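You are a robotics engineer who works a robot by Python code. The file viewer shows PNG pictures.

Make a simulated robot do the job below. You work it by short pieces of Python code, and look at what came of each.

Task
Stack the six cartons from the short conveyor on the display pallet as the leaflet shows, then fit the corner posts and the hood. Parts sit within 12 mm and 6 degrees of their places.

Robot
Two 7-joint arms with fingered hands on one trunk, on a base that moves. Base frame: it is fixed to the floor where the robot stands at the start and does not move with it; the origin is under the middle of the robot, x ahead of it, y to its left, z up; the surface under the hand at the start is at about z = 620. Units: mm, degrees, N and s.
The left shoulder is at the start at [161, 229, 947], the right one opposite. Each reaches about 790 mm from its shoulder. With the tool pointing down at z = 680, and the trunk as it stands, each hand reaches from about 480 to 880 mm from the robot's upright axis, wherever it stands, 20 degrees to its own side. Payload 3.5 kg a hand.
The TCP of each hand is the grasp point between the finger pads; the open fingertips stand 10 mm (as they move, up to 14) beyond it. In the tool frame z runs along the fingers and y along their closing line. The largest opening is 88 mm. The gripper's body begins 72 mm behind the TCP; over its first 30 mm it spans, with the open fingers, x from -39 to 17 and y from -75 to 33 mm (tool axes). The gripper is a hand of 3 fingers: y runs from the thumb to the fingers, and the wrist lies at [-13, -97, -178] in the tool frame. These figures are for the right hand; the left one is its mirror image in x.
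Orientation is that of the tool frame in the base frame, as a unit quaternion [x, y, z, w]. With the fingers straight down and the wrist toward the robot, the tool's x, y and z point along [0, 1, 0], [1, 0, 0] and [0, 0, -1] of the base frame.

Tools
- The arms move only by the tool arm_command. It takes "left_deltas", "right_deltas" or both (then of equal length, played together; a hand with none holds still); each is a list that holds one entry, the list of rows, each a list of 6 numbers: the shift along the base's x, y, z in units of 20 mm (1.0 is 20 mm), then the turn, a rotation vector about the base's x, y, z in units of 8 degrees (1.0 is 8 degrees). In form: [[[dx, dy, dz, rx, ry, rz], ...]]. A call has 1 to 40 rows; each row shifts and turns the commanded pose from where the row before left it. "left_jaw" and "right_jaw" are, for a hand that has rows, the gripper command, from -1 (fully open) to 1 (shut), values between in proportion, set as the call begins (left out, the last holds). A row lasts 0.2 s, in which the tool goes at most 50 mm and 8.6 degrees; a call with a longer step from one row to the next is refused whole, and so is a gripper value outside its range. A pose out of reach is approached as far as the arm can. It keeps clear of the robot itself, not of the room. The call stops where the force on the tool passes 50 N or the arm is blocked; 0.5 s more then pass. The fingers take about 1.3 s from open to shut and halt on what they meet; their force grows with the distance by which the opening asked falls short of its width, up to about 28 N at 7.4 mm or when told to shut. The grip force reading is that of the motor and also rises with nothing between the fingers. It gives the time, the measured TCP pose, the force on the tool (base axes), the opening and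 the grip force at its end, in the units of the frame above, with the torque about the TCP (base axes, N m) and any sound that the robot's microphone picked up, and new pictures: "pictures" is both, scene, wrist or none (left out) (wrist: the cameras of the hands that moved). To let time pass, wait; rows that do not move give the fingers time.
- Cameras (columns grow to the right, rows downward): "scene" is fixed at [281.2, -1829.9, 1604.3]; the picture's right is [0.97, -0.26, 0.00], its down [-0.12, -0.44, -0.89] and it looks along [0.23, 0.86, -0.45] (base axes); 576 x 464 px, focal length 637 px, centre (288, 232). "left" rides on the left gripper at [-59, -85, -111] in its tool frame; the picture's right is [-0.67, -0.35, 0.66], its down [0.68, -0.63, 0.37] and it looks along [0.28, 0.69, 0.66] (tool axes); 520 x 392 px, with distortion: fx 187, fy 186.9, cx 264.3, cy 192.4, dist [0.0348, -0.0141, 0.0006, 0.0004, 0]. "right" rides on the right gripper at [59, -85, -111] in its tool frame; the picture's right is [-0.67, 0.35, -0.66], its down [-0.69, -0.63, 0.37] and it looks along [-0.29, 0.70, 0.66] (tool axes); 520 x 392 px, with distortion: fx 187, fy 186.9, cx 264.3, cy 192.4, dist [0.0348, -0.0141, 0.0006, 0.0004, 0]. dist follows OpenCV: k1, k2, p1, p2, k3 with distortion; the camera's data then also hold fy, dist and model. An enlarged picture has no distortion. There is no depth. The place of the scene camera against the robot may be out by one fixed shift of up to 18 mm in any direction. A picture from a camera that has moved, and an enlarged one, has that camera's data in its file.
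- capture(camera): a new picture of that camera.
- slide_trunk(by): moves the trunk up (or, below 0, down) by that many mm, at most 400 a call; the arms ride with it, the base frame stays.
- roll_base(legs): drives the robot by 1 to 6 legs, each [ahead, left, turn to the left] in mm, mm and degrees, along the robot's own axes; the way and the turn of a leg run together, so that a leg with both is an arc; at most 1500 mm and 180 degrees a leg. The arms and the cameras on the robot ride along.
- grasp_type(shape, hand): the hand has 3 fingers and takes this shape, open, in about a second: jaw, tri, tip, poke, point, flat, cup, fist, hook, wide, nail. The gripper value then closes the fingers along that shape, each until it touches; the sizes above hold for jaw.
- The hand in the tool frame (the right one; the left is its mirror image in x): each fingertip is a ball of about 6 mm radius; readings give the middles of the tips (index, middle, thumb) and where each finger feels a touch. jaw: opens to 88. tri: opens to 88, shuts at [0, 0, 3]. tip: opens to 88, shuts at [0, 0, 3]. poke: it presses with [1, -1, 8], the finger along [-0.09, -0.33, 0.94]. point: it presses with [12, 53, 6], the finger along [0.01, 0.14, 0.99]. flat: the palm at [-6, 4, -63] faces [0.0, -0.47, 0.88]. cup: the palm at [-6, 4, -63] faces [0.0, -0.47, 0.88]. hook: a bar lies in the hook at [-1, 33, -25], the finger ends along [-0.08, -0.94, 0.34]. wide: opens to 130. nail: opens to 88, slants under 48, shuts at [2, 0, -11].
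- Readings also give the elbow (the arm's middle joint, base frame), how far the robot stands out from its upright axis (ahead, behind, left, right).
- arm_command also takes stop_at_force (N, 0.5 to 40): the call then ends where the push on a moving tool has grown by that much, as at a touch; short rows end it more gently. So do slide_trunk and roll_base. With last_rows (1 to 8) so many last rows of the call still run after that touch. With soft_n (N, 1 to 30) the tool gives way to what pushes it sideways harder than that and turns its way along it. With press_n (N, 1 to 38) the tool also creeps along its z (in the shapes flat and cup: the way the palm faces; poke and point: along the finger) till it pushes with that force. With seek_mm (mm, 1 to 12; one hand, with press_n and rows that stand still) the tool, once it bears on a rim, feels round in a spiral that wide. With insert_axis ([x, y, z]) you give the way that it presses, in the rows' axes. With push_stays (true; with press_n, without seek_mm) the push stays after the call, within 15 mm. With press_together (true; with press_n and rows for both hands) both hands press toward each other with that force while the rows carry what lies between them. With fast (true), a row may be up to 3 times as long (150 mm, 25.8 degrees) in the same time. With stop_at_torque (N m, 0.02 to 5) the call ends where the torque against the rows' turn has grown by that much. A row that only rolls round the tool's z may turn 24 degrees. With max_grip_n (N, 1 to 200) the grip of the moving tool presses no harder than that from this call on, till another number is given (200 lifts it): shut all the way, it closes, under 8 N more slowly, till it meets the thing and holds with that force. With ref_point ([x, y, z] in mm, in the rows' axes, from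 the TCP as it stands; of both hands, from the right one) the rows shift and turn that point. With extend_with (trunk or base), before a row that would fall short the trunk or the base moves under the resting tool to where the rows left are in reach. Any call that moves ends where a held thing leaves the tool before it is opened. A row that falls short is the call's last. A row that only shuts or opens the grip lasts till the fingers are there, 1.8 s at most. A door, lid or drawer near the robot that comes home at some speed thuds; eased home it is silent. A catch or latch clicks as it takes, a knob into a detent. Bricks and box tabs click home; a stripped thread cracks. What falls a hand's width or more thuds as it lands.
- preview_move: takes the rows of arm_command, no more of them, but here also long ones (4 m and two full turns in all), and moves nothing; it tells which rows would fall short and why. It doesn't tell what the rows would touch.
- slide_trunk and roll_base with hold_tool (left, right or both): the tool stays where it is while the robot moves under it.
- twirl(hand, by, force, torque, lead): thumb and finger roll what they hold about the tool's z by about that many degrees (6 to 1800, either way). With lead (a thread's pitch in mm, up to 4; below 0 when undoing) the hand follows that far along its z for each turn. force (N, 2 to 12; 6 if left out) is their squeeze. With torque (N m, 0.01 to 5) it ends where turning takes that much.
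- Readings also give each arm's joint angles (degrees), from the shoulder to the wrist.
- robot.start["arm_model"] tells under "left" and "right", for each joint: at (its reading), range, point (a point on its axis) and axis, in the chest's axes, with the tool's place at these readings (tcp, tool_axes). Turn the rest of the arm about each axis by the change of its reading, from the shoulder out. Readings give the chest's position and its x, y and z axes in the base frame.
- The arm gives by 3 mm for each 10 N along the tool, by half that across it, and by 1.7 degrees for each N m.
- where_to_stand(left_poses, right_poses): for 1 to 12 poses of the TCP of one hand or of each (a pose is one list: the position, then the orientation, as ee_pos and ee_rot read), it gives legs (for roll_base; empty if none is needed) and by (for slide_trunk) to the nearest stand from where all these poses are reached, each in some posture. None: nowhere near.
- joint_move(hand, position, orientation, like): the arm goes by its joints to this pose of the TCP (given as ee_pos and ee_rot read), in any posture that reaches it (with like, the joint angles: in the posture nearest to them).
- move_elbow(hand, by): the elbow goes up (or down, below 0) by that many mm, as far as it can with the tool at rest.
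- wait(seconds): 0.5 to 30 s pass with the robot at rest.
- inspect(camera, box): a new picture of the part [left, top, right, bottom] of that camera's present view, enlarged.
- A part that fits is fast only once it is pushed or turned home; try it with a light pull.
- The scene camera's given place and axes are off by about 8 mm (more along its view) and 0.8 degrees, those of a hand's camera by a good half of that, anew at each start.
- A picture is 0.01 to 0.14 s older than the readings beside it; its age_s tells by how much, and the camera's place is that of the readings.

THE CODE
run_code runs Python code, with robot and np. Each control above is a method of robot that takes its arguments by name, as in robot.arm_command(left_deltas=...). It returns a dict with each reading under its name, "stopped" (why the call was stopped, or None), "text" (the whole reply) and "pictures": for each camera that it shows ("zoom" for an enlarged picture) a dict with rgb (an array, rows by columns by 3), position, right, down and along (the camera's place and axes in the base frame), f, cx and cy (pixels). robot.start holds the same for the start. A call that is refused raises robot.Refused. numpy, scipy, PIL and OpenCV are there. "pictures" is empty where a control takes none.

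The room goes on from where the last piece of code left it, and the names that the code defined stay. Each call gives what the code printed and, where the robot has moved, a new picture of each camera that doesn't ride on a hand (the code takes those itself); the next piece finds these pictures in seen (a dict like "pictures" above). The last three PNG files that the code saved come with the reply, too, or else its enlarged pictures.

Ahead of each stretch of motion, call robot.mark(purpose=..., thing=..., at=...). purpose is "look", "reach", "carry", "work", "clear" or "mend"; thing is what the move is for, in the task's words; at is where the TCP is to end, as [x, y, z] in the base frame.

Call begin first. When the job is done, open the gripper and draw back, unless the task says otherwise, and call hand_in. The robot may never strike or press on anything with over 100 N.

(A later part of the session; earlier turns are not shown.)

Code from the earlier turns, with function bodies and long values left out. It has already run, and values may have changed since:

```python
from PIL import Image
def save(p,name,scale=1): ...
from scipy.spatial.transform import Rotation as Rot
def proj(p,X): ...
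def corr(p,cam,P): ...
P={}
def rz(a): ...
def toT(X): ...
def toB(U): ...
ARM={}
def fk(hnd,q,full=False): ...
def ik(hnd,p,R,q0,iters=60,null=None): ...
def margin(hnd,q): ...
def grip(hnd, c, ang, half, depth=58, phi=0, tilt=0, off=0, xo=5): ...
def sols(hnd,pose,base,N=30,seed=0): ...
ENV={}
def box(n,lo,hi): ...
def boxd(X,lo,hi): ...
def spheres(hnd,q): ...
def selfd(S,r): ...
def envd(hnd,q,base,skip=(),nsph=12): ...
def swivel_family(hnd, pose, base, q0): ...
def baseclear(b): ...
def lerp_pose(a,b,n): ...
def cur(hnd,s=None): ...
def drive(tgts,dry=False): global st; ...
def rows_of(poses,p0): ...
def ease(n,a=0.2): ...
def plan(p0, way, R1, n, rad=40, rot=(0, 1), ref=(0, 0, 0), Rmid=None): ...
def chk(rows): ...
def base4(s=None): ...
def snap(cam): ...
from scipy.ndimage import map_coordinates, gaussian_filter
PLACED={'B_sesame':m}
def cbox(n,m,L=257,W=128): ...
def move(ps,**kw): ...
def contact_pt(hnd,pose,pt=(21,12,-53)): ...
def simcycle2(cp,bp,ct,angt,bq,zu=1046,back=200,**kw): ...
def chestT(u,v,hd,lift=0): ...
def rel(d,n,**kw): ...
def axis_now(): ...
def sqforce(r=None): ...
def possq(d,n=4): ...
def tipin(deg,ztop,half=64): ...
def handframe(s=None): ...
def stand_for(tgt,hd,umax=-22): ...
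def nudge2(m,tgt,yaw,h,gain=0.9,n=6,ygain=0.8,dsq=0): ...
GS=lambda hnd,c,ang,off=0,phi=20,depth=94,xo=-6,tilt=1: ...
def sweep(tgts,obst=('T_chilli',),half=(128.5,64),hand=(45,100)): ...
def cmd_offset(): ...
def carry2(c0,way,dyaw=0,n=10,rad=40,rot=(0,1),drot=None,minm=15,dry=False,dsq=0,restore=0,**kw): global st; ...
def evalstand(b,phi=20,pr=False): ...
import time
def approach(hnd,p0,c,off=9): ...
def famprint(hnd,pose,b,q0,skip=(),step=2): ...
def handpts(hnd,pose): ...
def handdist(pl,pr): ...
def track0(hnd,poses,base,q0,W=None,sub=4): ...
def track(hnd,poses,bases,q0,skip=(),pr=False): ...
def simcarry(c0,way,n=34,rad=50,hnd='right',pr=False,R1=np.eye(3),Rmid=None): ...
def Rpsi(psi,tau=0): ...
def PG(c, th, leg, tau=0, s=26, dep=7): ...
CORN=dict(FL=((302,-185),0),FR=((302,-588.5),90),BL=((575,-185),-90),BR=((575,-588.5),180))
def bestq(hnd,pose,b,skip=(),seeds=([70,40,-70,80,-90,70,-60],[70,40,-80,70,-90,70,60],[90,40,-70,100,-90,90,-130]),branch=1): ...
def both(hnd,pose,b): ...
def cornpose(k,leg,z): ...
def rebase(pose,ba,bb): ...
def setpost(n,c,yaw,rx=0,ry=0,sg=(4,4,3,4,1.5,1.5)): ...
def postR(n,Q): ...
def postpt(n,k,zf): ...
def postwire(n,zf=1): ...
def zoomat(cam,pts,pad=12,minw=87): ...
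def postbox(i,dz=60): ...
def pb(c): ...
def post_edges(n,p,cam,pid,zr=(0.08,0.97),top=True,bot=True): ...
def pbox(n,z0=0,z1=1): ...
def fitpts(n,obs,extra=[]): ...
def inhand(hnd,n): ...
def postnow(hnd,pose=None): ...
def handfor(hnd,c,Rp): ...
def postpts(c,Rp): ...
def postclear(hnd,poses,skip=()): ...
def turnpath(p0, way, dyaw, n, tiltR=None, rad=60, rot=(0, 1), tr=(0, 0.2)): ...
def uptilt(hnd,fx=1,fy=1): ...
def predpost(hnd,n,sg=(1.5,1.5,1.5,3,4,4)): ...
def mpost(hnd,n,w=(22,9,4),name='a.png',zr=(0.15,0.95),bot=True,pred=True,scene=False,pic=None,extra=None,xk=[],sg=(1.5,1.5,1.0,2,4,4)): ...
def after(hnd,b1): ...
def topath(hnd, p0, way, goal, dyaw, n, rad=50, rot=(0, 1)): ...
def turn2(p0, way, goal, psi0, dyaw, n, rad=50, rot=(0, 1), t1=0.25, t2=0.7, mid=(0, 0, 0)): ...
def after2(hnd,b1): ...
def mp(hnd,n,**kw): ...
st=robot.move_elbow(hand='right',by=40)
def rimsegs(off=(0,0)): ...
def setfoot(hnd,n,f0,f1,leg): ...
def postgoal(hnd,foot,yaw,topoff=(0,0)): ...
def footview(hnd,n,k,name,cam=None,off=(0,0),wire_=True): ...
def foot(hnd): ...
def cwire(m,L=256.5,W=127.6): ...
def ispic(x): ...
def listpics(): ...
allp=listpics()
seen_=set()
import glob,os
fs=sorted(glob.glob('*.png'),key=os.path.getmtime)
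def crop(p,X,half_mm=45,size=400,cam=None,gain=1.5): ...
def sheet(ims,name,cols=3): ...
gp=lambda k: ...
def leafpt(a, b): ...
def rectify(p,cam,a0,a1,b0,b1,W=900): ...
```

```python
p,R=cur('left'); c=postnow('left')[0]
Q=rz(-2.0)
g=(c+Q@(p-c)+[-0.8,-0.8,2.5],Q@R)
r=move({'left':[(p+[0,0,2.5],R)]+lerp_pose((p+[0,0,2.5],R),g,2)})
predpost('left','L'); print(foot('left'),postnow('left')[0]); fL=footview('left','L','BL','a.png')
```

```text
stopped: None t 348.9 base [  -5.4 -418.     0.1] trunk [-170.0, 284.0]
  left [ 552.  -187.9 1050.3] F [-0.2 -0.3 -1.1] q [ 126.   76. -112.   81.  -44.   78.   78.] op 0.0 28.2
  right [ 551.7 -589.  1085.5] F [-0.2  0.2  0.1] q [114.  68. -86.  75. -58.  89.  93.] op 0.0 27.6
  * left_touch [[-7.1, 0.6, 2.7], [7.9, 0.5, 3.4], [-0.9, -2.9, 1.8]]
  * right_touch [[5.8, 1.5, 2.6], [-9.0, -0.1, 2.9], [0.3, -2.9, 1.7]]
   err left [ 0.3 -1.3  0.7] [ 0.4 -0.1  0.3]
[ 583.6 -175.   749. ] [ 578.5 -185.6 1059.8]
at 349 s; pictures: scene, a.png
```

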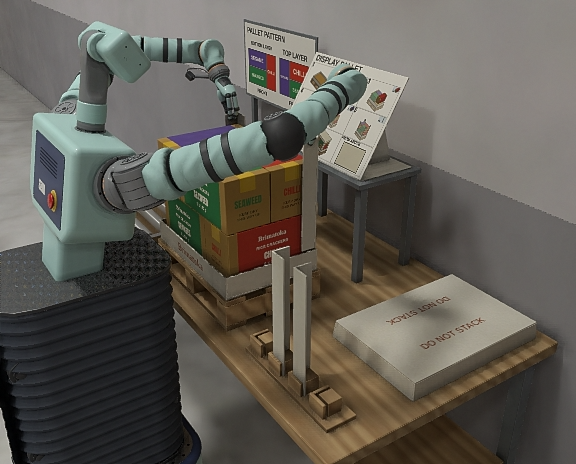

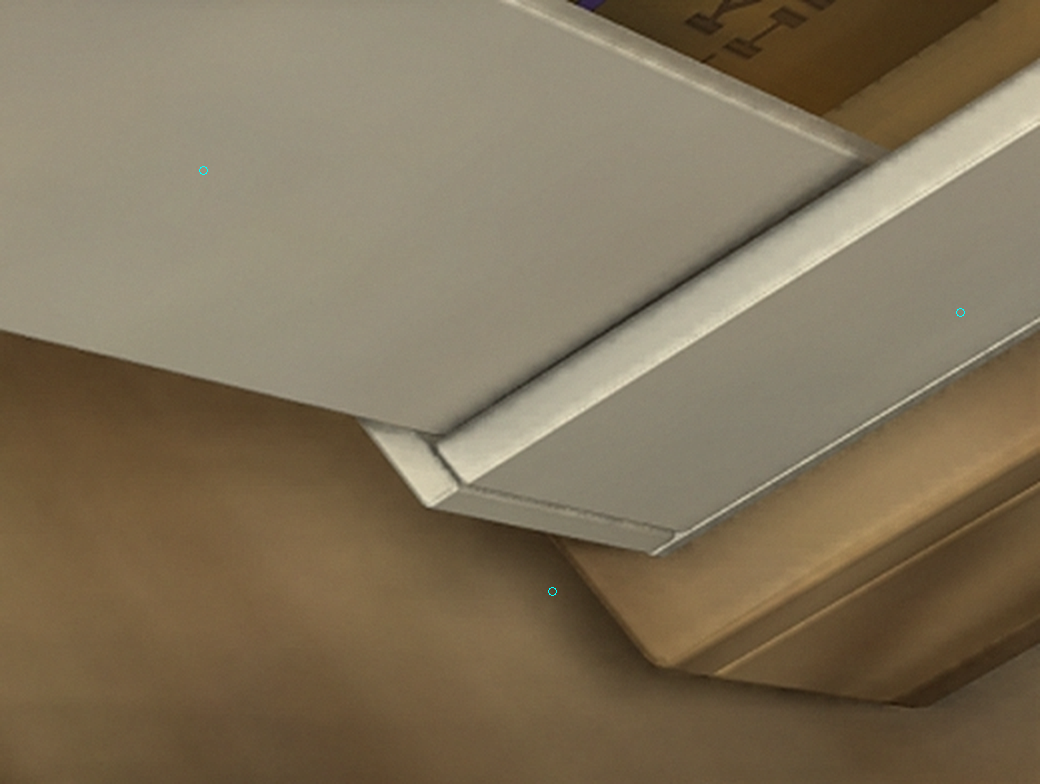

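```python
p,R=cur('left'); dz=1040.5-p[2]
r=move({'left':[(p+[0,0,dz*k/5],R) for k in (1,2,3,4,5)]},stop_at_force=6)
predpost('left','L'); print(foot('left'),postnow('left')[0])
fL=footview('left','L','BL','b.png')
zr=zoomat('right',[np.array([575,-186,1027.])+d for d in ([20,20,0],[-60,-45,0],[20,15,50],[-40,-45,50])],pad=3,minw=50); save(zr,'c.png',2)
```

```text
stopped: None t 350.2 base [  -5.5 -417.9    0.1] trunk [-170.0, 284.0]
  left [ 549.  -186.8 1039.8] F [-0.   0.5 -0.8] q [ 125.   76. -112.   82.  -44.   77.   78.] op 0.0 27.4
  right [ 551.7 -588.9 1085.6] F [ 0.5 -0.2 -0.5] q [114.  68. -86.  75. -58.  89.  93.] op 0.0 28.0
  * left_touch [[-6.3, 1.1, 2.8], [9.0, 1.1, 3.4], [-1.3, -2.7, 2.1]]
  * right_touch [[4.9, 0.9, 2.1], [-8.7, -0.6, 2.2], [-0.9, -4.0, 1.7]]
   err left [-3.   1.  -0.7] [0. 0. 0.]
[ 580.6 -173.9  738.5] [ 575.4 -184.6 1049.3]
at 350 s; pictures: scene, b.png, c.png
```

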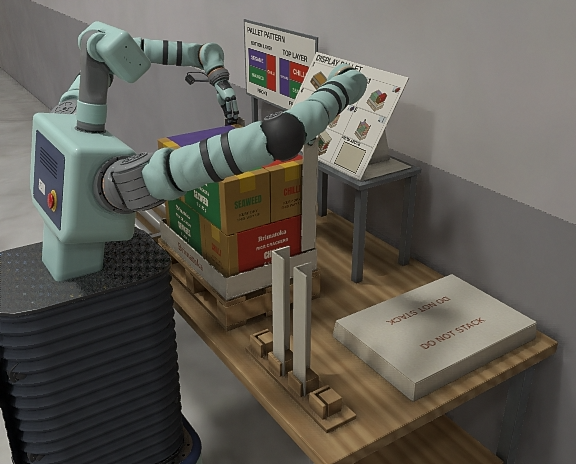

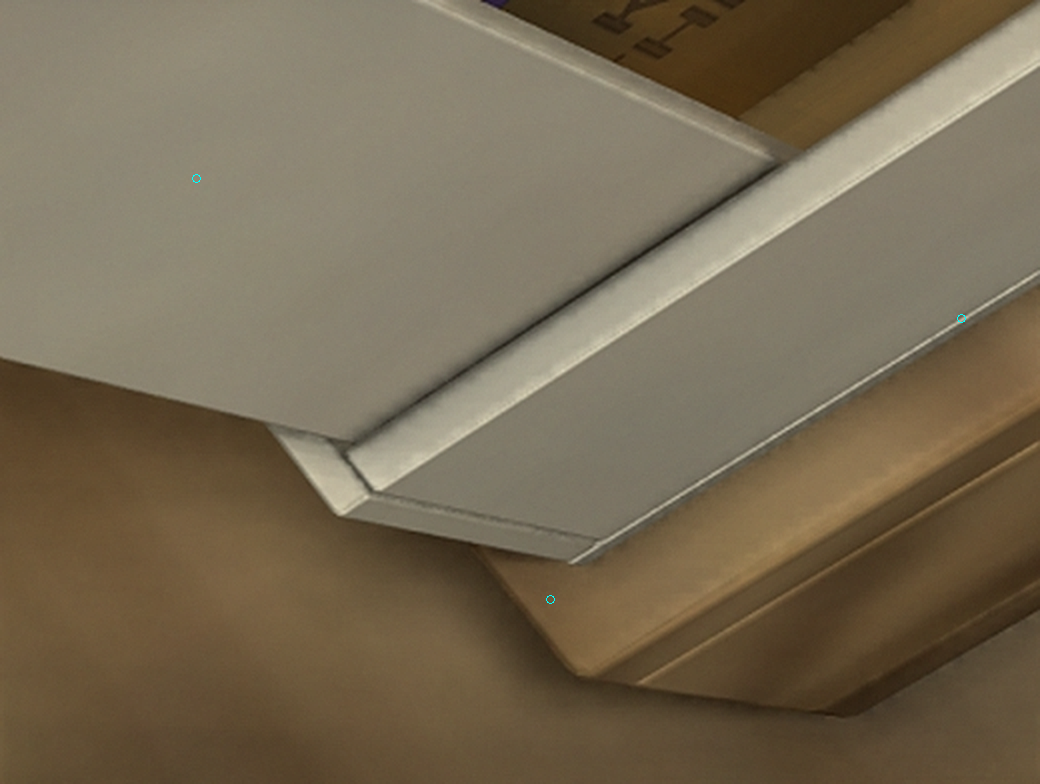

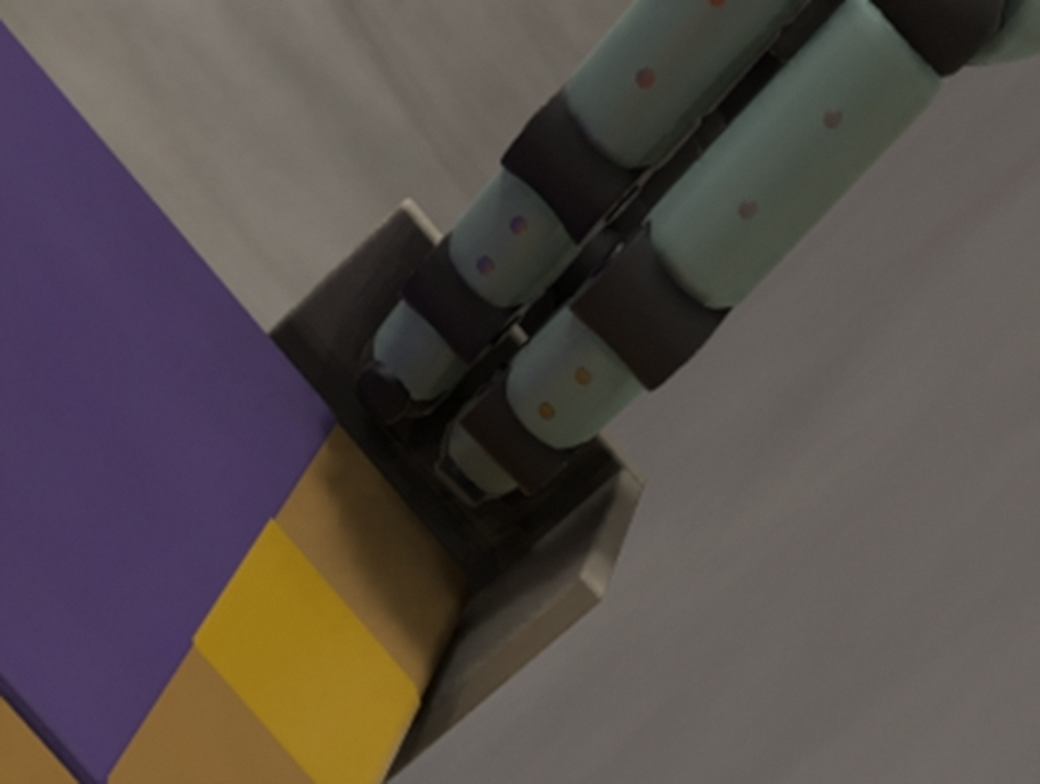

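```python
robot.mark(purpose='clear',thing='back-left corner post',at=toB(cur('left')[0]+[0,0,40]).tolist())
p,R=cur('left')
r=move({'left':[(p,R),(p,R),(p+[0,0,0.5],R)]},left_jaw=0.7)
print(r['text'][-400:])
zr=zoomat('right',[np.array([575,-186,1027.])+d for d in ([20,20,0],[-60,-45,0],[20,15,50],[-40,-45,50])],pad=3,minw=50); save(zr,'c.png',2)
save(zoomat('left',[np.array([575,-186,1027.])+d for d in ([20,20,0],[-70,-45,0],[20,15,30],[-70,10,-100])],pad=3,minw=50),'b.png',2)
```

```text
stopped: None t 352.1 base [  -5.5 -417.9    0.1] trunk [-170.0, 284.0]
  left [ 549.3 -186.7 1039.9] F [0.3 0.3 0.6] q [ 125.   76. -112.   82.  -44.   77.   78.] op 12.1 0.1
  right [ 551.7 -588.9 1085.5] F [-0.1  0.6 -1.3] q [114.  68. -86.  75. -58.  89.  93.] op 0.0 27.8
  * right_touch [[5.0, 1.1, 3.2], [-7.8, -0.5, 2.5], [0.1, -3.2, 2.3]]
   err left [ 0.3  0.1 -0.4] [0. 0. 0.]

right_elbow: [563.5, -686.8, 1208.4]
left joints allow a turn about the tool's z of: [290.0, -60.0]
trunk travel left (down, up): [-170.0, 284.0]
robot x, y, heading: [131.9, -396.6, 19.2]
stands out: [617.0, 263.0, 511.0, 484.0]
chest position: [165.8, -387.8, 1089.0]
chest axes: [[0.922, 0.3211, -0.2163], [-0.3289, 0.9444, -0.0002], [0.2042, 0.0713, 0.9763]]
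stops so far: 2, the hardest at 59 N
at 352 s; pictures: scene, c.png, b.png
```

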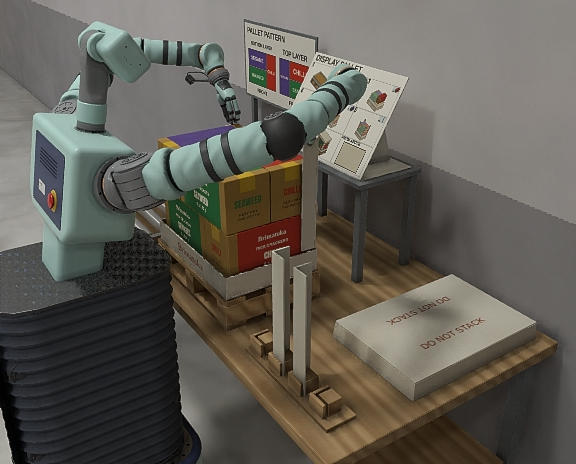

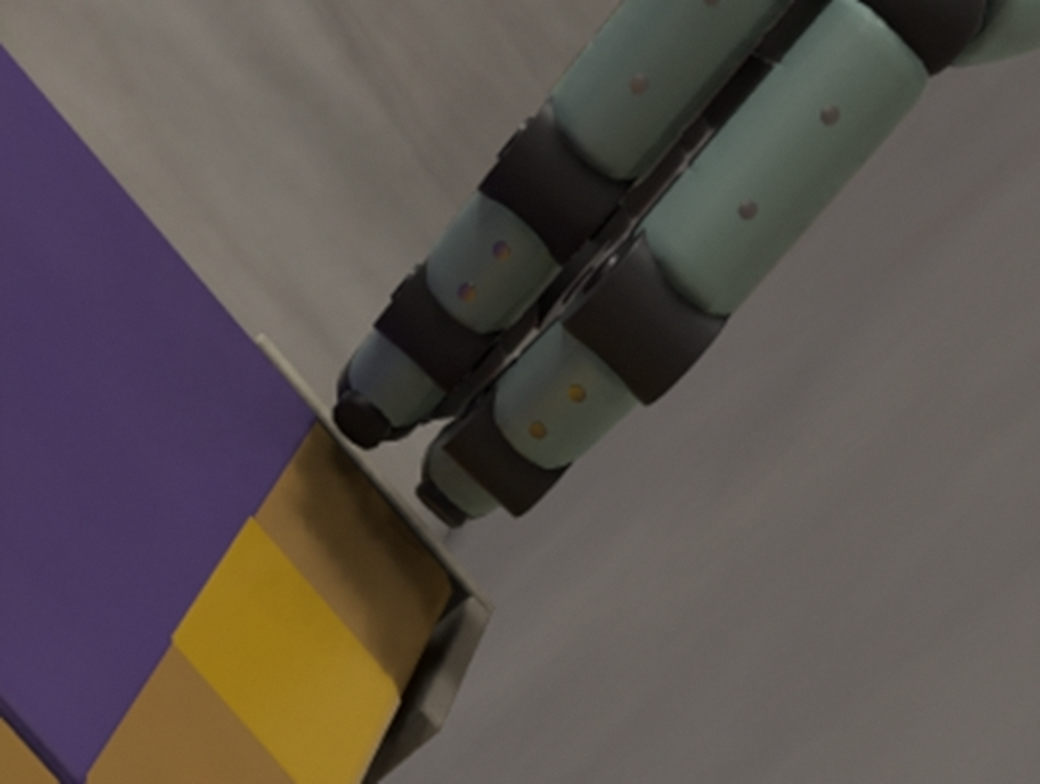

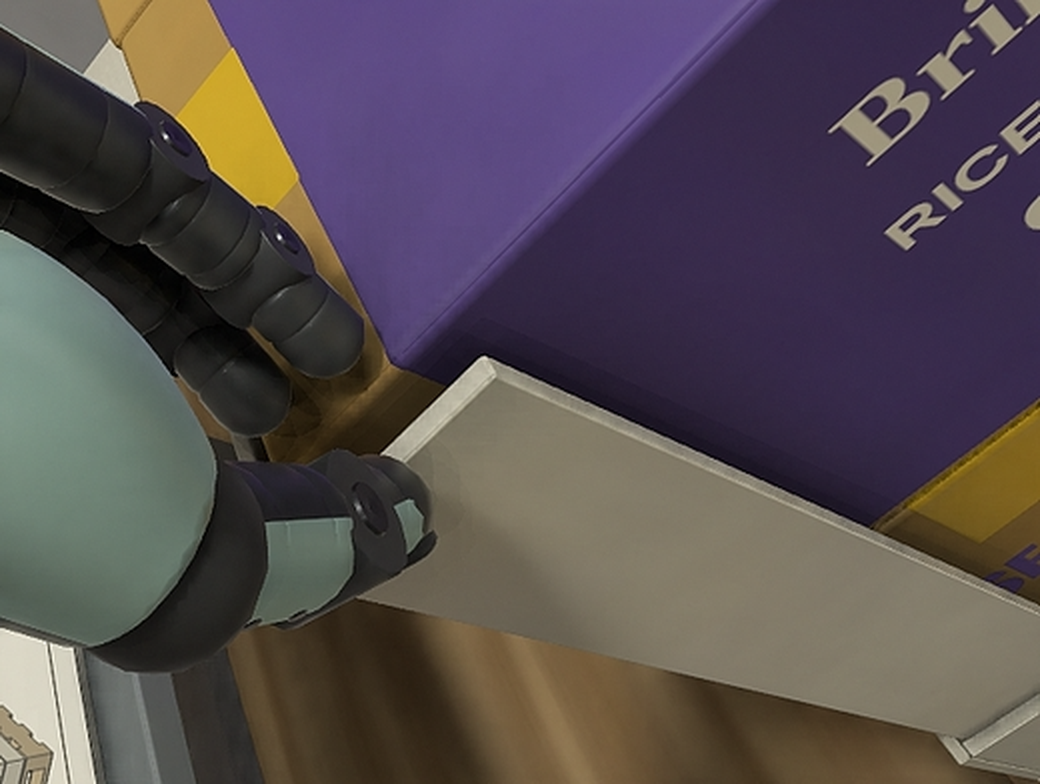

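```python
box('pBL',(532,-230,718),(578,-183,1029))
cB=np.array([444.3,-521,887.])
def pushpose(off=0,phi=20,tilt=14,up=0): 
    g=grip('left',cB,0,130,depth=25,phi=phi,tilt=tilt,off=off,xo=0); return g[0]+[0,0,up],g[1]
gBR=cur('right')
res=[]
for u in (-10,10):
  for v in (-520,-580,-640):
    for hd in (0,-8,-16):
        b=(u,v,hd,130)
        l=[bestq('left',pushpose(10,phi),b,skip=('B_chilli','pallet'),seeds=([120,50,-75,60,-88,110,-130],[100,40,-70,60,-90,100,-100])) for phi in (20,35)]
        r_=bestq('right',gBR,b,seeds=([114,68,-86,75,-58,89,93],))
        print(b,baseclear(b),[x and (x[0],x[1].astype(int).tolist(),x[2]) for x in l],r_ and (r_[0],int(r_[1][3])))
```

```text
(-10, -520, 0, 130) (348, 80) [None, None] (62, 74)
(-10, -520, -8, 130) (327, 71) [None, None] (59, 61)
(-10, -520, -16, 130) (314, 62) [None, None] (40, 42)
(-10, -580, 0, 130) (289, 80) [None, None] (56, 71)
(-10, -580, -8, 130) (270, 71) [None, None] (52, 56)
(-10, -580, -16, 130) (260, 62) [None, None] (32, 34)
(-10, -640, 0, 130) (232, 80) [None, None] (53, 64)
(-10, -640, -8, 130) (215, 71) [None, None] (43, 48)
(-10, -640, -16, 130) (208, 62) [None, None] None
(10, -520, 0, 130) (344, 60) [None, None] (59, 81)
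(10, -520, -8, 130) (321, 51) [None, None] (62, 69)
(10, -520, -16, 130) (306, 42) [None, None] (49, 54)
(10, -580, 0, 130) (285, 60) [None, None] (53, 78)
(10, -580, -8, 130) (264, 51) [None, None] (55, 65)
(10, -580, -16, 130) (251, 42) [None, None] (41, 48)
(10, -640, 0, 130) (226, 60) [None, None] (51, 72)
(10, -640, -8, 130) (207, 51) [None, None] (46, 58)
(10, -640, -16, 130) (198, 42) [None, None] (31, 37)
at 352 s; pictures: none, as the robot has not moved
```

```python
b=(10,-580,-16,130); c_,Rc=chestT(*b); print('shoulder',c_+Rc@ARM['left']['pt'][1])
for phi,tilt in ((20,14),(40,14),(40,8),(0,8),(55,10)):
    pz=pushpose(10,phi,tilt); w=pz[0]+pz[1]@[13,-97,-178]; ss=sols('left',pz,b,N=14)
    print(phi,tilt,'wrist',w.round(0),'flange',(pz[0]+pz[1]@[13,-64,-134]).round(0),'cam',(pz[0]+pz[1]@[-62,-92,-120]).round(0),'d %.0f'%np.linalg.norm(w-c_-Rc@ARM['left']['pt'][1]),[(q.round(0).astype(int).tolist(),envd('left',q,b,('B_chilli','pallet'),10)) for q in ss[:3]])
```

```text
shoulder [ 164.  -384.5 1109.9]
20 14 wrist [ 705. -436. 1058.] flange [ 670. -450. 1018.] cam [ 650. -513. 1066.] d 546 [([117, 11, 139, 60, -54, -149, 32], (2, 'leaf1', 7)), ([102, 59, -103, 61, -73, 121, 163], (2, 'leaf1', 7)), ([114, 54, -129, 60, -157, -114, 51], (2, 'leaf1', 7))]
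40 14 wrist [ 705. -374. 1017.] flange [ 670. -401.  984.] cam [ 650. -444. 1051.] d 549 [([114, 20, 147, 59, -46, -154, 24], (-13, 'leaf0', 7)), ([93, 63, -97, 60, -63, 117, 148], (-13, 'leaf0', 7)), ([105, 60, -123, 60, -150, -113, 34], (-13, 'leaf0', 7))]
40 8 wrist [ 682. -367. 1025.] flange [ 652. -397.  990.] cam [ 629. -440. 1055.] d 525 [([116, 16, 143, 69, -48, -147, 13], (4, 'T_chilli', 5)), ([95, 69, -98, 70, -57, 103, 157], (-7, 'T_sesame', 5)), ([110, 64, -128, 70, -156, -99, 27], (8, 'leaf0', 7))]
0 8 wrist [ 682. -508. 1086.] flange [ 652. -508. 1040.] cam [ 629. -583. 1061.] d 533 [([120, -3, 129, 65, -62, -141, 35], (33, 'T_chilli', 5)), ([124, 45, -140, 65, -164, -108, 62], (38, 'leaf1', 7))]
55 10 wrist [ 690. -333.  978.] flange [ 658. -370.  952.] cam [ 636. -394. 1026.] d 544 [([84, 68, -91, 63, -53, 111, 140], (-40, 'T_sesame', 5)), ([98, 65, -119, 62, -146, -108, 19], (-28, 'T_sesame', 5))]
at 352 s; pictures: none, as the robot has not moved
```

```python
tipL=np.array([0,82,-15.])
def pushpose(off=0,phi=20,tilt=10,ang=0,up=0,z=866):
    R=grip('left',cB,ang,130,depth=25,phi=phi,tilt=tilt,off=0,xo=0)[1]
    ft=np.array([[-9.5,76,-21.5],[9,85.5,-16.5]])@R.T   # index and middle tips
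    lead=ft[ft[:,0].argmin()] if abs(ft[0,0]-ft[1,0])>2 else ft.mean(0)
    return np.array([574.3+6+off,-521,z+up])-lead,R
res=[]; t0=time.time()
for v in (-600,-660,-720):
  for hd in (0,-8):
    b=(10,v,hd,130); r_=bestq('right',gBR,b,seeds=([114,68,-86,75,-58,89,93],))
    for ang in (0,-15,-28):
      for phi in (8,20):
        pz=pushpose(8,phi,10,ang)
        x=bestq('left',pz,b,skip=('B_chilli','pallet'),seeds=([102,59,-103,61,-73,121,150],))
        hp=pz[0]+np.array([[-20,3,-57],[-24,23,-50],[-35,33,-33],[10,4,-60]])@pz[1].T
        res.append((x[0] if x else -99,b,ang,phi,x and (x[1].astype(int).tolist(),x[2]),r_ and r_[0],(hp[:,0].min()-571.5).round()))
res.sort(key=lambda x:-x[0])
for x in res[:14]: print(x)
```

```text
(26, (10, -660, 0, 130), 0, 8, ([111, 31, -119, 37, -80, 135, 146], (29, 'T_chilli', 5)), 48, np.float64(15.0))
(26, (10, -720, 0, 130), 0, 8, ([110, 38, -121, 39, -83, 136, 140], (31, 'T_chilli', 5)), 46, np.float64(15.0))
(24, (10, -720, -8, 130), 0, 20, ([109, 59, -120, 56, -71, 123, 143], (24, 'leaf1', 7)), 31, np.float64(15.0))
(22, (10, -600, 0, 130), 0, 8, ([111, 22, -119, 28, -79, 139, 147], (22, 'T_chilli', 5)), 53, np.float64(15.0))
(21, (10, -600, -8, 130), -15, 8, ([113, 36, -124, 46, -77, 129, 143], (21, 'leaf1', 7)), 52, np.float64(10.0))
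(21, (10, -660, -8, 130), -15, 8, ([113, 44, -125, 52, -80, 128, 140], (21, 'leaf1', 7)), 43, np.float64(10.0))
(21, (10, -720, -8, 130), -15, 8, ([111, 51, -122, 53, -88, 130, 135], (21, 'leaf1', 7)), 31, np.float64(10.0))
(20, (10, -660, 0, 130), 0, 20, ([109, 36, -119, 38, -70, 131, 141], (20, 'T_chilli', 5)), 48, np.float64(15.0))
(20, (10, -660, -8, 130), 0, 20, ([112, 53, -122, 58, -62, 117, 152], (24, 'leaf1', 7)), 43, np.float64(15.0))
(20, (10, -720, -8, 130), 0, 8, ([113, 55, -123, 58, -76, 123, 152], (32, 'leaf1', 7)), 31, np.float64(15.0))
(19, (10, -600, -8, 130), -28, 8, ([113, 31, -123, 41, -89, 137, 126], (19, 'leaf1', 7)), 52, np.float64(6.0))
(19, (10, -660, -8, 130), -28, 8, ([113, 41, -123, 48, -90, 133, 126], (19, 'leaf1', 7)), 43, np.float64(6.0))
(19, (10, -720, 0, 130), 0, 20, ([108, 40, -123, 36, -73, 136, 131], (19, 'T_chilli', 5)), 46, np.float64(15.0))
(19, (10, -720, -8, 130), -28, 8, ([112, 48, -124, 51, -93, 132, 122], (19, 'leaf1', 7)), 31, np.float64(6.0))
at 352 s; pictures: none, as the robot has not moved
```

```python
Y2=(5,-670,-3); b0=base4(); b1=(*Y2,130)
box('B_chilli',(314.3,-585.5,747),(574.3,-455.5,887)); box('T_chilli',(441,-584.7,887),(571.5,-324.7,1027.3))
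FLAT=np.array([(-13,-64,-134),(62,-92,-120),(-5,-25,-95),(0,0,-75),(0,30,-52),(0,55,-35),(9.5,76,-21.5),(-9,85.5,-16.5),(33,35,-38),(22,10,-62)],float); FLATr=np.array([40,22,24,17,12,9,6,6,7,9.])
def handclear(hnd,pose,skip=(),PTS=FLAT,RR=FLATr):
    s=-1 if hnd=='left' else 1; X_=pose[0]+(PTS*[s,1,1])@pose[1].T
    return min((int((boxd(X_,*ENV[n])-RR).min()),n,int((boxd(X_,*ENV[n])-RR).argmin())) for n in ENV if n not in skip)
p,R=cur('left'); up=(p+[0,0,45],R); c_,Rc=chestT(*b0)
qU,e=ik('left',Rc.T@(up[0]-c_),Rc.T@R,st['left_joint angles']); pz=rebase(up,b0,b1); print(pz[0],qU.round(0))
gP=pushpose(8,10,10,0)
def pushpath(pz,x,n=26):
    Rmid=Rpsi(x[3])@Rot.from_euler('x',x[4],degrees=True).as_matrix()
    return plan(pz,[x[:3],gP[0]+gP[1]@tipL+[x[5],0,x[6]],gP[0]+gP[1]@tipL],gP[1],n,rad=50,ref=tipL,Rmid=Rmid,rot=(0,x[7]))
def score(x,q0,pz):
    pth=pushpath(pz,x,13); q,info=track('left',pth,[b1]*13,q0,skip=('B_chilli',))
    hc=min(handclear('left',p_,('B_chilli','pallet'))[0] for p_ in pth[:-2])
    return min(info['margin']*1.2,info['env'][0],hc,info['self']/2)-info['err']*3,q,info,hc
print(np.degrees(Rot.from_matrix(Rpsi(0).T@gP[1]).as_rotvec()))
rng=np.random.default_rng(0); t0=time.time()
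fam=[q for q in swivel_family('left',pz,b1,qU) if q[2]<-108][::2]; print([q.round(0) for q in fam])
xb=np.array([640,-530,1050,-35,-15,35,70,0.9]); sg=np.array([15,20,15,12,8,8,15,0.06]); best=(score(xb,qU,pz),xb,qU)
for it in range(220):
    x=best[1]+sg*rng.normal(size=8)*(1 if it<120 else 0.4); x[7]=min(x[7],1); q0=qU if it%3 else fam[rng.integers(len(fam))]
    if it%3==1: q0=best[2]
    s=score(x,q0,pz)
    if s[0]>best[0][0]: best=(s,x,q0)
print(best,time.time()-t0)
```

```text
[ 571.4 -468.7 1084.9] [ 131.   76. -112.   79.  -46.   83.   80.]
[71.7 -8.7  6.3]
[array([ 148.,   67., -144.,   78.,  -22.,   80.,   65.]), array([ 143.,   71., -134.,   78.,  -30.,   80.,   71.]), array([ 138.,   74., -123.,   79.,  -38.,   82.,   76.]), array([ 131.,   76., -112.,   79.,  -46.,   83.,   80.])]
((np.float64(12.6), array([ 115.5,   35.8, -135.8,   43.3,  -60.6,  126.2,  145.3]), {'err': np.float64(0.2), 'margin': 11, 'self': 102, 'env': (31, 'leaf1', 7)}, 18), array([ 646.1, -576.8,  977.8, -113.3,   25.2,   65.1,   95.1,    1. ]), array([ 130.8,   75.8, -111.6,   79. ,  -45.8,   83.5,   79.7])) 36.63143563270569
at 352 s; pictures: none, as the robot has not moved
```

```python
t0=time.time()
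for it in range(260):
    x=best[1]+sg*rng.normal(size=8)*(0.8 if it<140 else 0.3); x[7]=min(x[7],1)
    s=score(x,qU,pz)
    if s[0]>best[0][0]: best=(s,x,qU)
print(best,time.time()-t0)
pth=pushpath(pz,best[1],24); print(chk(rows_of(pth,pz)))
track('left',pth,[b1]*24,qU,skip=('B_chilli',),pr=True)
print([handclear('left',p_,('B_chilli','pallet')) for p_ in pth])
```

```text
((np.float64(12.6), array([ 115.5,   35.8, -135.8,   43.3,  -60.6,  126.2,  145.3]), {'err': np.float64(0.2), 'margin': 11, 'self': 102, 'env': (31, 'leaf1', 7)}, 18), array([ 646.1, -576.8,  977.8, -113.3,   25.2,   65.1,   95.1,    1. ]), array([ 130.8,   75.8, -111.6,   79. ,  -45.8,   83.5,   79.7])) 46.619279623031616
(np.float64(18.6), np.float64(11.5))
[ 131.   75. -112.   78.  -46.   84.   79.] 0 155 (120, 'T_seaweed', 0) (120, 'T_seaweed', 0)
[ 130.   73. -112.   76.  -47.   85.   78.] 0 153 (118, 'T_seaweed', 0) (118, 'T_seaweed', 0)
[ 130.   71. -113.   74.  -49.   87.   76.] 0 149 (116, 'T_seaweed', 0) (116, 'T_seaweed', 0)
[ 129.   68. -113.   71.  -50.   89.   74.] 0 145 (114, 'T_seaweed', 0) (114, 'T_seaweed', 0)
[ 129.   64. -114.   67.  -52.   91.   71.] 0 140 (111, 'T_seaweed', 0) (111, 'T_seaweed', 0)
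[ 128.   60. -115.   63.  -54.   93.   68.] 0 134 (107, 'T_seaweed', 0) (107, 'T_seaweed', 0)
[ 127.   56. -116.   58.  -56.   96.   65.] 0 128 (104, 'T_seaweed', 0) (104, 'T_seaweed', 0)
[ 126.   52. -117.   53.  -58.   98.   62.] 0 123 (100, 'T_seaweed', 0) (100, 'T_seaweed', 0)
[ 125.   48. -118.   48.  -60.  101.   58.] 0 117 (94, 'T_seaweed', 1) (94, 'T_seaweed', 1)
[ 124.   43. -120.   42.  -62.  104.   54.] 0 111 (87, 'T_seaweed', 1) (87, 'T_seaweed', 1)
[ 122.   38. -121.   35.  -64.  108.   49.] 0 106 (78, 'T_seaweed', 1) (78, 'T_seaweed', 1)
[ 120.   33. -124.   26.  -67.  113.   45.] 0 103 (66, 'T_seaweed', 1) (66, 'T_seaweed', 1)
[ 117.   30. -128.   18.  -69.  121.   48.] 0 102 (54, 'T_seaweed', 1) (54, 'T_seaweed', 1)
[ 115.   28. -132.   11.  -73.  130.   50.] 1 104 (44, 'T_seaweed', 1) (44, 'T_seaweed', 1)
[ 113.   26. -135.    8.  -76.  137.   55.] 0 106 (37, 'T_seaweed', 1) (37, 'T_seaweed', 1)
[ 108.   23. -142.    2.  -83.  153.   50.] 23 108 (17, 'T_seaweed', 1) (17, 'T_seaweed', 1)
[ 105.   21. -147.    2.  -94.  164.   45.] 49 111 (-1, 'T_seaweed', 3) (-1, 'T_seaweed', 3)
[ 105.   21. -147.    2. -100.  164.   49.] 65 111 (-1, 'T_seaweed', 3) (-1, 'T_seaweed', 3)
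[ 105.   21. -147.    2. -105.  164.   52.] 68 111 (-3, 'T_seaweed', 3) (-3, 'T_seaweed', 3)
[ 106.   22. -147.    4. -105.  164.   64.] 107 111 (7, 'T_seaweed', 3) (7, 'T_seaweed', 3)
[ 106.   22. -147.    6. -103.  164.   72.] 112 112 (5, 'T_seaweed', 3) (5, 'T_seaweed', 3)
[ 105.   23. -147.    7. -102.  164.   79.] 116 112 (2, 'T_seaweed', 3) (2, 'T_seaweed', 3)
[ 105.   22. -147.    7. -102.  164.   82.] 120 113 (-2, 'T_seaweed', 3) (-2, 'T_seaweed', 3)
[ 105.   22. -147.    8. -103.  164.   81.] 127 113 (-2, 'T_seaweed', 3) (-2, 'T_seaweed', 3)
[(73, 'T_chilli', 7), (68, 'T_chilli', 7), (60, 'T_chilli', 7), (51, 'T_chilli', 7), (40, 'T_chilli', 6), (32, 'T_chilli', 6), (27, 'T_chilli', 6), (29, 'T_chilli', 6), (30, 'T_chilli', 8), (33, 'T_chilli', 8), (40, 'T_chilli', 8), (46, 'T_chilli', 8), (46, 'T_chilli', 8), (44, 'T_chilli', 8), (39, 'T_chilli', 8), (33, 'T_chilli', 8), (28, 'T_chilli', 8), (24, 'T_chilli', 8), (20, 'T_chilli', 8), (18, 'T_chilli', 8), (17, 'T_chilli', 8), (17, 'T_chilli', 8), (15, 'T_chilli', 8), (13, 'T_chilli', 8)]
at 352 s; pictures: none, as the robot has not moved
```

```python
def fkT(hnd,q,b):
    c,Rc=chestT(*b); p,R=fk(hnd,q); return c+Rc@p,Rc@R
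def bez(qa,qm,qb,ts): return [(1-t)**2*qa+2*t*(1-t)*qm+t*t*qb for t in ts]
def optjoint(hnd,qa,qb,b,skip,iters=500,PTS=FLAT,RR=FLATr,endw=0.85):
    ts=np.linspace(0.08,0.96,12); rng=np.random.default_rng(1)
    def sc(qm):
        s=1e9
        for t,q in zip(ts,bez(qa,qm,qb,ts)):
            S,r=spheres(hnd,q); hc=handclear(hnd,fkT(hnd,q,b),skip,PTS,RR)[0]
            s=min(s,margin(hnd,q)*1.3,envd(hnd,q,b,skip,8)[0],hc+(12 if t>endw else 0),selfd(S,r)/2)
        return s-0.02*np.linalg.norm(qm-(qa+qb)/2)
    qm=(qa+qb)/2; bs=sc(qm)
    for it in range(iters):
        x=qm+rng.normal(size=7)*(14 if it<iters/2 else 5); s=sc(x)
        if s>bs: bs,qm=s,x
    return bs,qm
OPT={}
for b1 in [(5,-670,-3,130),(5,-700,-12,130),(0,-760,-24,130)]:
    x=bestq('left',gP,b1,skip=('B_chilli','pallet'),seeds=([102,59,-103,61,-73,121,150],)); r_=bestq('right',gBR,b1,seeds=([114,68,-86,75,-58,89,93],))
    print(b1,baseclear(b1),x,r_ and r_[0])
    if x is None: continue
    s,qm=optjoint('left',qU,x[1],b1,('pallet',),iters=300); OPT[b1]=(qm,x[1]); print('   ',round(s,1),qm.round(0))
```

```text
(5, -670, -3, 130) (191, 61) (24, array([ 112.,   39., -122.,   44.,  -73.,  129.,  148.]), (31, 'leaf1', 7)) 49
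    42.9 [128.  85.  25.  27. -94.  28. -11.]
(5, -700, -12, 130) (152, 51) (17, array([  91.,   64.,  -80.,   63., -111.,  141.,  155.]), (17, 'T_chilli', 5)) 24
    33.0 [ 165.  147. -120.   43.  -74.   82.   18.]
(0, -760, -24, 130) (135, 46) (24, array([  77.,   90.,  -74.,   72., -109.,  139.,  148.]), (24, 'T_chilli', 5)) None
    35.2 [142. 150. -61.  62. -66.  94.  91.]
at 352 s; pictures: none, as the robot has not moved
```

```python
def optjoint(hnd,qa,qb,b,skip,iters=500,PTS=FLAT,RR=FLATr,endw=0.85,cap=24,q0=None):
    ts=np.linspace(0.08,0.96,14); rng=np.random.default_rng(1)
    def sc(qm):
        s=1e9
        for t,q in zip(ts,bez(qa,qm,qb,ts)):
            S,r=spheres(hnd,q); hc=handclear(hnd,fkT(hnd,q,b),skip,PTS,RR)[0]
            s=min(s,margin(hnd,q)*1.3,envd(hnd,q,b,skip,8)[0],hc+(14 if t>endw else 0),selfd(S,r)/2)
        return min(s,cap)-0.05*np.linalg.norm(qm-(qa+qb)/2)
    qm=(qa+qb)/2 if q0 is None else q0; bs=sc(qm)
    for it in range(iters):
        x=qm+rng.normal(size=7)*(10 if it<iters/2 else 4); s=sc(x)
        if s>bs: bs,qm=s,x
    return bs,qm
b1=(5,-670,-3,130); qE=OPT[b1][1]
s,qm=optjoint('left',qU,qE,b1,('pallet',),iters=400); print(s,qm.round(0),((qU+qE)/2).round(0))
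qs=bez(qU,qm,qE,ease(22)); pth=[fkT('left',q,b1) for q in qs]; print(chk(rows_of(pth,fkT('left',qU,b1))))
track('left',pth,[b1]*22,qU,pr=True)
print([handclear('left',p_,('pallet',)) for p_ in pth]); print([(p_[0]+p_[1]@tipL).round(0).tolist() for p_ in pth[::2]])
```

```text
23.370285456982664 [ 120.   61. -113.   51.  -60.  106.  117.] [ 121.   57. -117.   61.  -59.  106.  114.]
(np.float64(12.7), np.float64(6.2))
[ 131.   75. -112.   78.  -46.   84.   81.] 0 156 (120, 'T_seaweed', 0) (120, 'T_seaweed', 0)
[ 131.   74. -113.   77.  -46.   85.   82.] 0 155 (119, 'T_seaweed', 0) (119, 'T_seaweed', 0)
[ 130.   73. -114.   75.  -47.   87.   85.] 0 153 (118, 'T_seaweed', 0) (118, 'T_seaweed', 0)
[ 130.   71. -116.   72.  -47.   89.   88.] 0 150 (116, 'T_seaweed', 0) (116, 'T_seaweed', 0)
[ 130.   69. -117.   69.  -47.   91.   91.] 0 148 (114, 'T_seaweed', 0) (114, 'T_seaweed', 0)
[ 129.   67. -119.   67.  -48.   93.   95.] 0 145 (112, 'T_seaweed', 0) (112, 'T_seaweed', 0)
[ 128.   65. -121.   64.  -48.   95.   98.] 0 143 (110, 'T_seaweed', 0) (110, 'T_seaweed', 0)
[ 128.   63. -122.   62.  -48.   97.  102.] 0 140 (107, 'T_seaweed', 1) (107, 'T_seaweed', 1)
[ 127.   61. -124.   60.  -49.   99.  105.] 0 138 (104, 'T_seaweed', 1) (104, 'T_seaweed', 1)
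[ 126.   59. -125.   58.  -49.  102.  108.] 0 135 (101, 'T_seaweed', 1) (101, 'T_seaweed', 1)
[ 126.   57. -127.   56.  -49.  104.  112.] 0 133 (98, 'T_seaweed', 1) (96, 'T_chilli', 8)
[ 125.   55. -128.   54.  -50.  106.  115.] 0 130 (94, 'T_seaweed', 1) (90, 'T_chilli', 8)
[ 124.   52. -130.   52.  -50.  108.  119.] 0 128 (90, 'T_seaweed', 1) (84, 'T_chilli', 8)
[ 123.   50. -132.   51.  -51.  111.  122.] 0 125 (86, 'T_seaweed', 1) (77, 'T_chilli', 8)
[ 122.   48. -133.   49.  -51.  113.  125.] 0 123 (78, 'leaf2', 7) (71, 'T_chilli', 8)
[ 121.   45. -135.   48.  -52.  115.  129.] 0 121 (68, 'leaf2', 7) (65, 'T_chilli', 8)
[ 120.   43. -136.   47.  -53.  117.  132.] 0 118 (59, 'leaf2', 7) (58, 'T_chilli', 8)
[ 119.   40. -138.   46.  -53.  120.  135.] 0 116 (51, 'leaf2', 7) (51, 'leaf2', 7)
[ 118.   38. -139.   45.  -54.  122.  139.] 0 114 (45, 'leaf2', 7) (45, 'leaf2', 7)
[ 118.   36. -140.   44.  -54.  124.  141.] 0 113 (40, 'leaf1', 7) (40, 'leaf1', 7)
[ 117.   35. -141.   44.  -55.  125.  143.] 0 112 (35, 'leaf1', 7) (35, 'leaf1', 7)
[ 117.   34. -141.   44.  -55.  125.  143.] 0 111 (33, 'leaf1', 7) (33, 'leaf1', 7)
[(75, 'T_chilli', 7), (71, 'T_chilli', 7), (66, 'T_chilli', 7), (61, 'T_chilli', 7), (54, 'T_chilli', 6), (48, 'T_chilli', 6), (44, 'T_chilli', 6), (41, 'T_chilli', 6), (40, 'T_chilli', 6), (35, 'T_chilli', 8), (29, 'T_chilli', 8), (26, 'T_chilli', 8), (25, 'T_chilli', 8), (27, 'T_chilli', 8), (27, 'T_chilli', 8), (27, 'T_chilli', 8), (25, 'T_chilli', 8), (23, 'T_chilli', 8), (19, 'T_chilli', 8), (13, 'B_chilli', 7), (8, 'B_chilli', 7), (6, 'B_chilli', 7)]
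[[569.0, -547.0, 1106.0], [582.0, -541.0, 1096.0], [600.0, -533.0, 1077.0], [614.0, -527.0, 1054.0], [624.0, -522.0, 1029.0], [628.0, -519.0, 1001.0], [628.0, -518.0, 972.0], [622.0, -519.0, 943.0], [612.0, -520.0, 914.0], [597.0, -523.0, 886.0], [586.0, -525.0, 870.0]]
at 352 s; pictures: none, as the robot has not moved
```

```python
from PIL import Image
ims={}
for c in ('scene','left','right'):
    r=robot.capture(camera=c); ims[c]=r['pictures'][c]
    Image.fromarray(ims[c]['rgb']).resize((ims[c]['rgb'].shape[1]*2,ims[c]['rgb'].shape[0]*2),Image.LANCZOS).save(f'/tmp/now_{c}.png')
print(ENV.keys()); print(PLACED)
```

```text
dict_keys(['table', 'conv', 'pallet', 'shelf', 'leaf0', 'leaf1', 'leaf2', 'leaf3', 'leaf4', 'leaf5', 'leg1', 'leg2', 'board', 'wall', 'post1', 'post2', 'hood', 'B_seaweed', 'B_sesame', 'B_chilli', 'T_chilli', 'T_seaweed', 'T_sesame', 'pBL'])
{'B_sesame': (array([ 502.8, -324.2,  885.1]), np.float64(89.4078893703527), np.float64(-0.21013772351313043), np.float64(-0.367312347486431)), 'B_seaweed': (array([ 373. , -324.4,  885.1]), np.float64(89.99352393204718), np.float64(0.01731152057549249), np.float64(0.0716914778969649)), 'B_chilli': (array([ 437.8, -520.6,  887.2]), np.float64(0.4041737762345385), np.float64(0.3838196036848712), np.float64(-0.26622146530220625)), 'T_chilli': (array([ 506.4, -454.7, 1027.7]), np.float64(-89.92233788752053), np.float64(-0.018585232893821652), np.float64(0.303674030035035)), 'T_seaweed': (array([ 375. , -452.5, 1027.4]), np.float64(-88.25497447680014), np.float64(0.050111237499558356), np.float64(0.22093430457847094)), 'T_sesame': (array([ 439.9, -259.3, 1026.7]), np.float64(-0.231819069404025), np.float64(0.1513211820881131), np.float64(-0.16949347657403574))}
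at 352 s; pictures: now_scene.png, now_left.png, now_right.png
```

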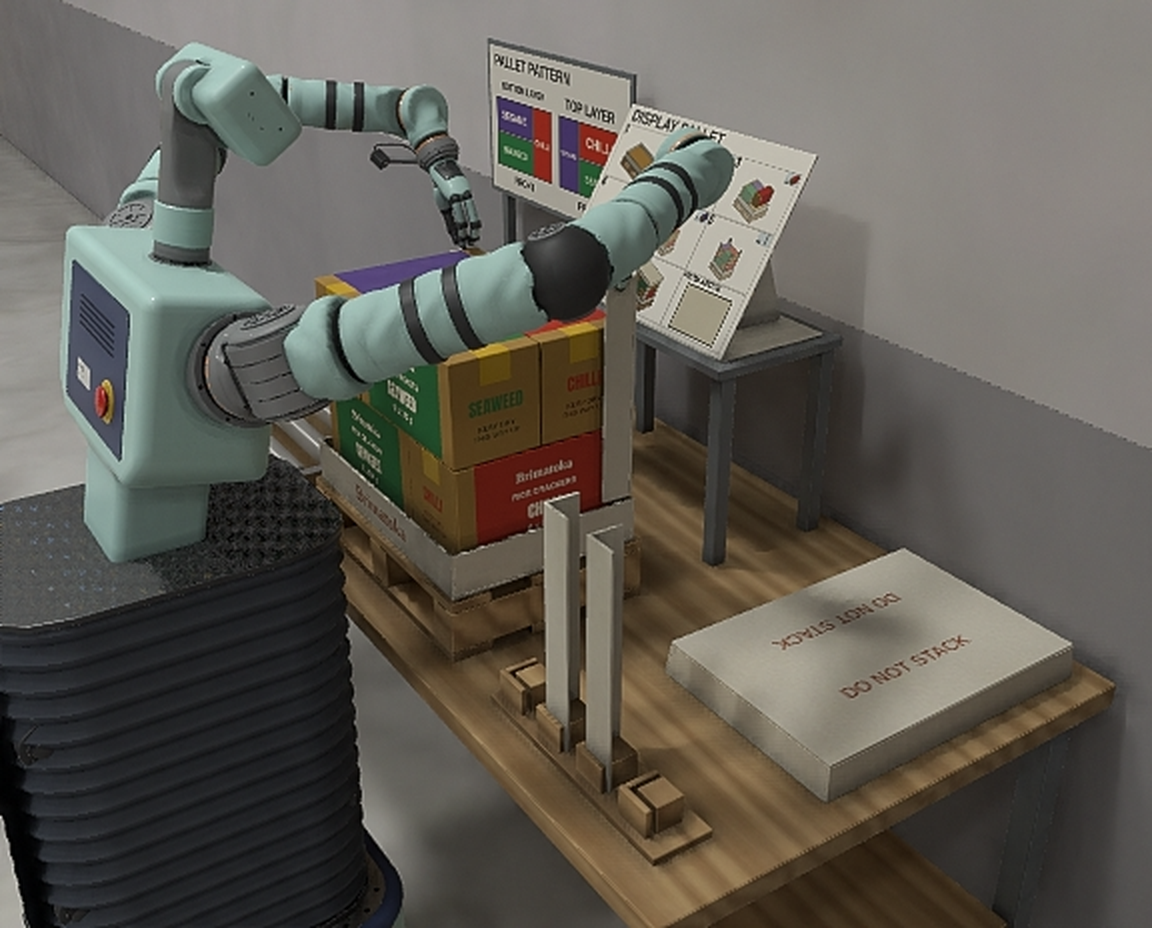

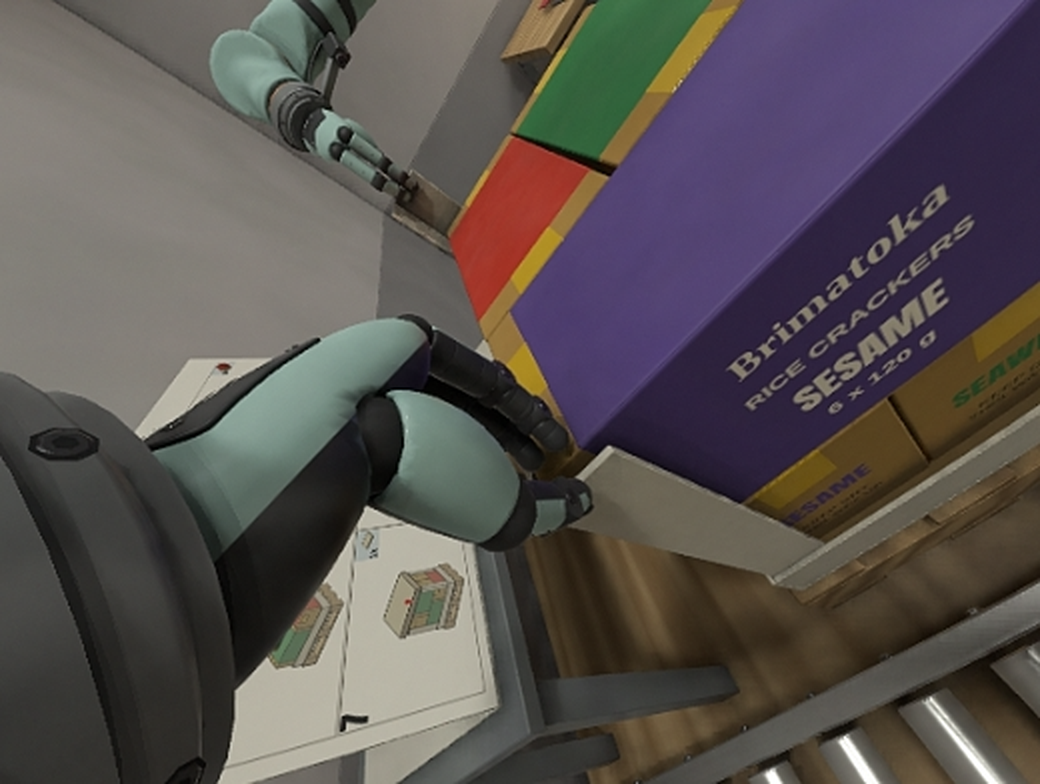

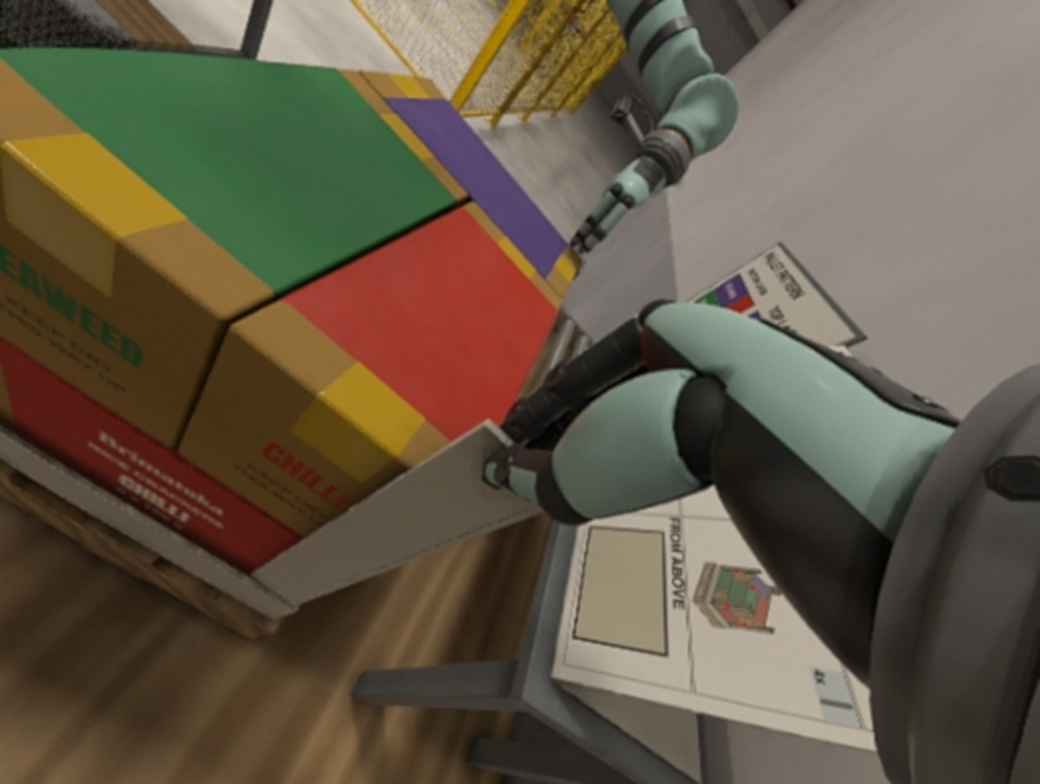

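```python
pl=cur('left'); pr_=cur('right')
robot.mark(purpose='clear',thing='back-left corner post',at=toB(pl[0]+[0,0,45]).tolist())
r=rel({'left':(0,0,45),'right':(15,-6,10)},6)
p=snap('right'); save(p,'a.png',2)
p=snap('left'); save(p,'b.png',2)
drive([(5,-670,-3)],dry=True)
```

```text
stopped: None t 354.0 base [  -5.5 -417.9    0.1] trunk [-170.0, 284.0]
  left [ 550.1 -186.8 1084. ] F [-0.2  0.5  0.4] q [ 129.   75. -111.   78.  -46.   84.   79.] op 12.1 0.1
  right [ 566.4 -595.4 1094.4] F [ 0.3 -0.1 -1.2] q [115.  65. -87.  68. -59.  94.  89.] op 0.0 28.2
  * right_touch [[5.2, 0.9, 3.0], [-8.9, 0.0, 2.2], [0.7, -2.5, 1.9]]
legs [[16.987767984685792, -251.75376720038278, -3.0500000000000007]] clear [191.  61.]
at 354 s; pictures: scene, a.png, b.png
```

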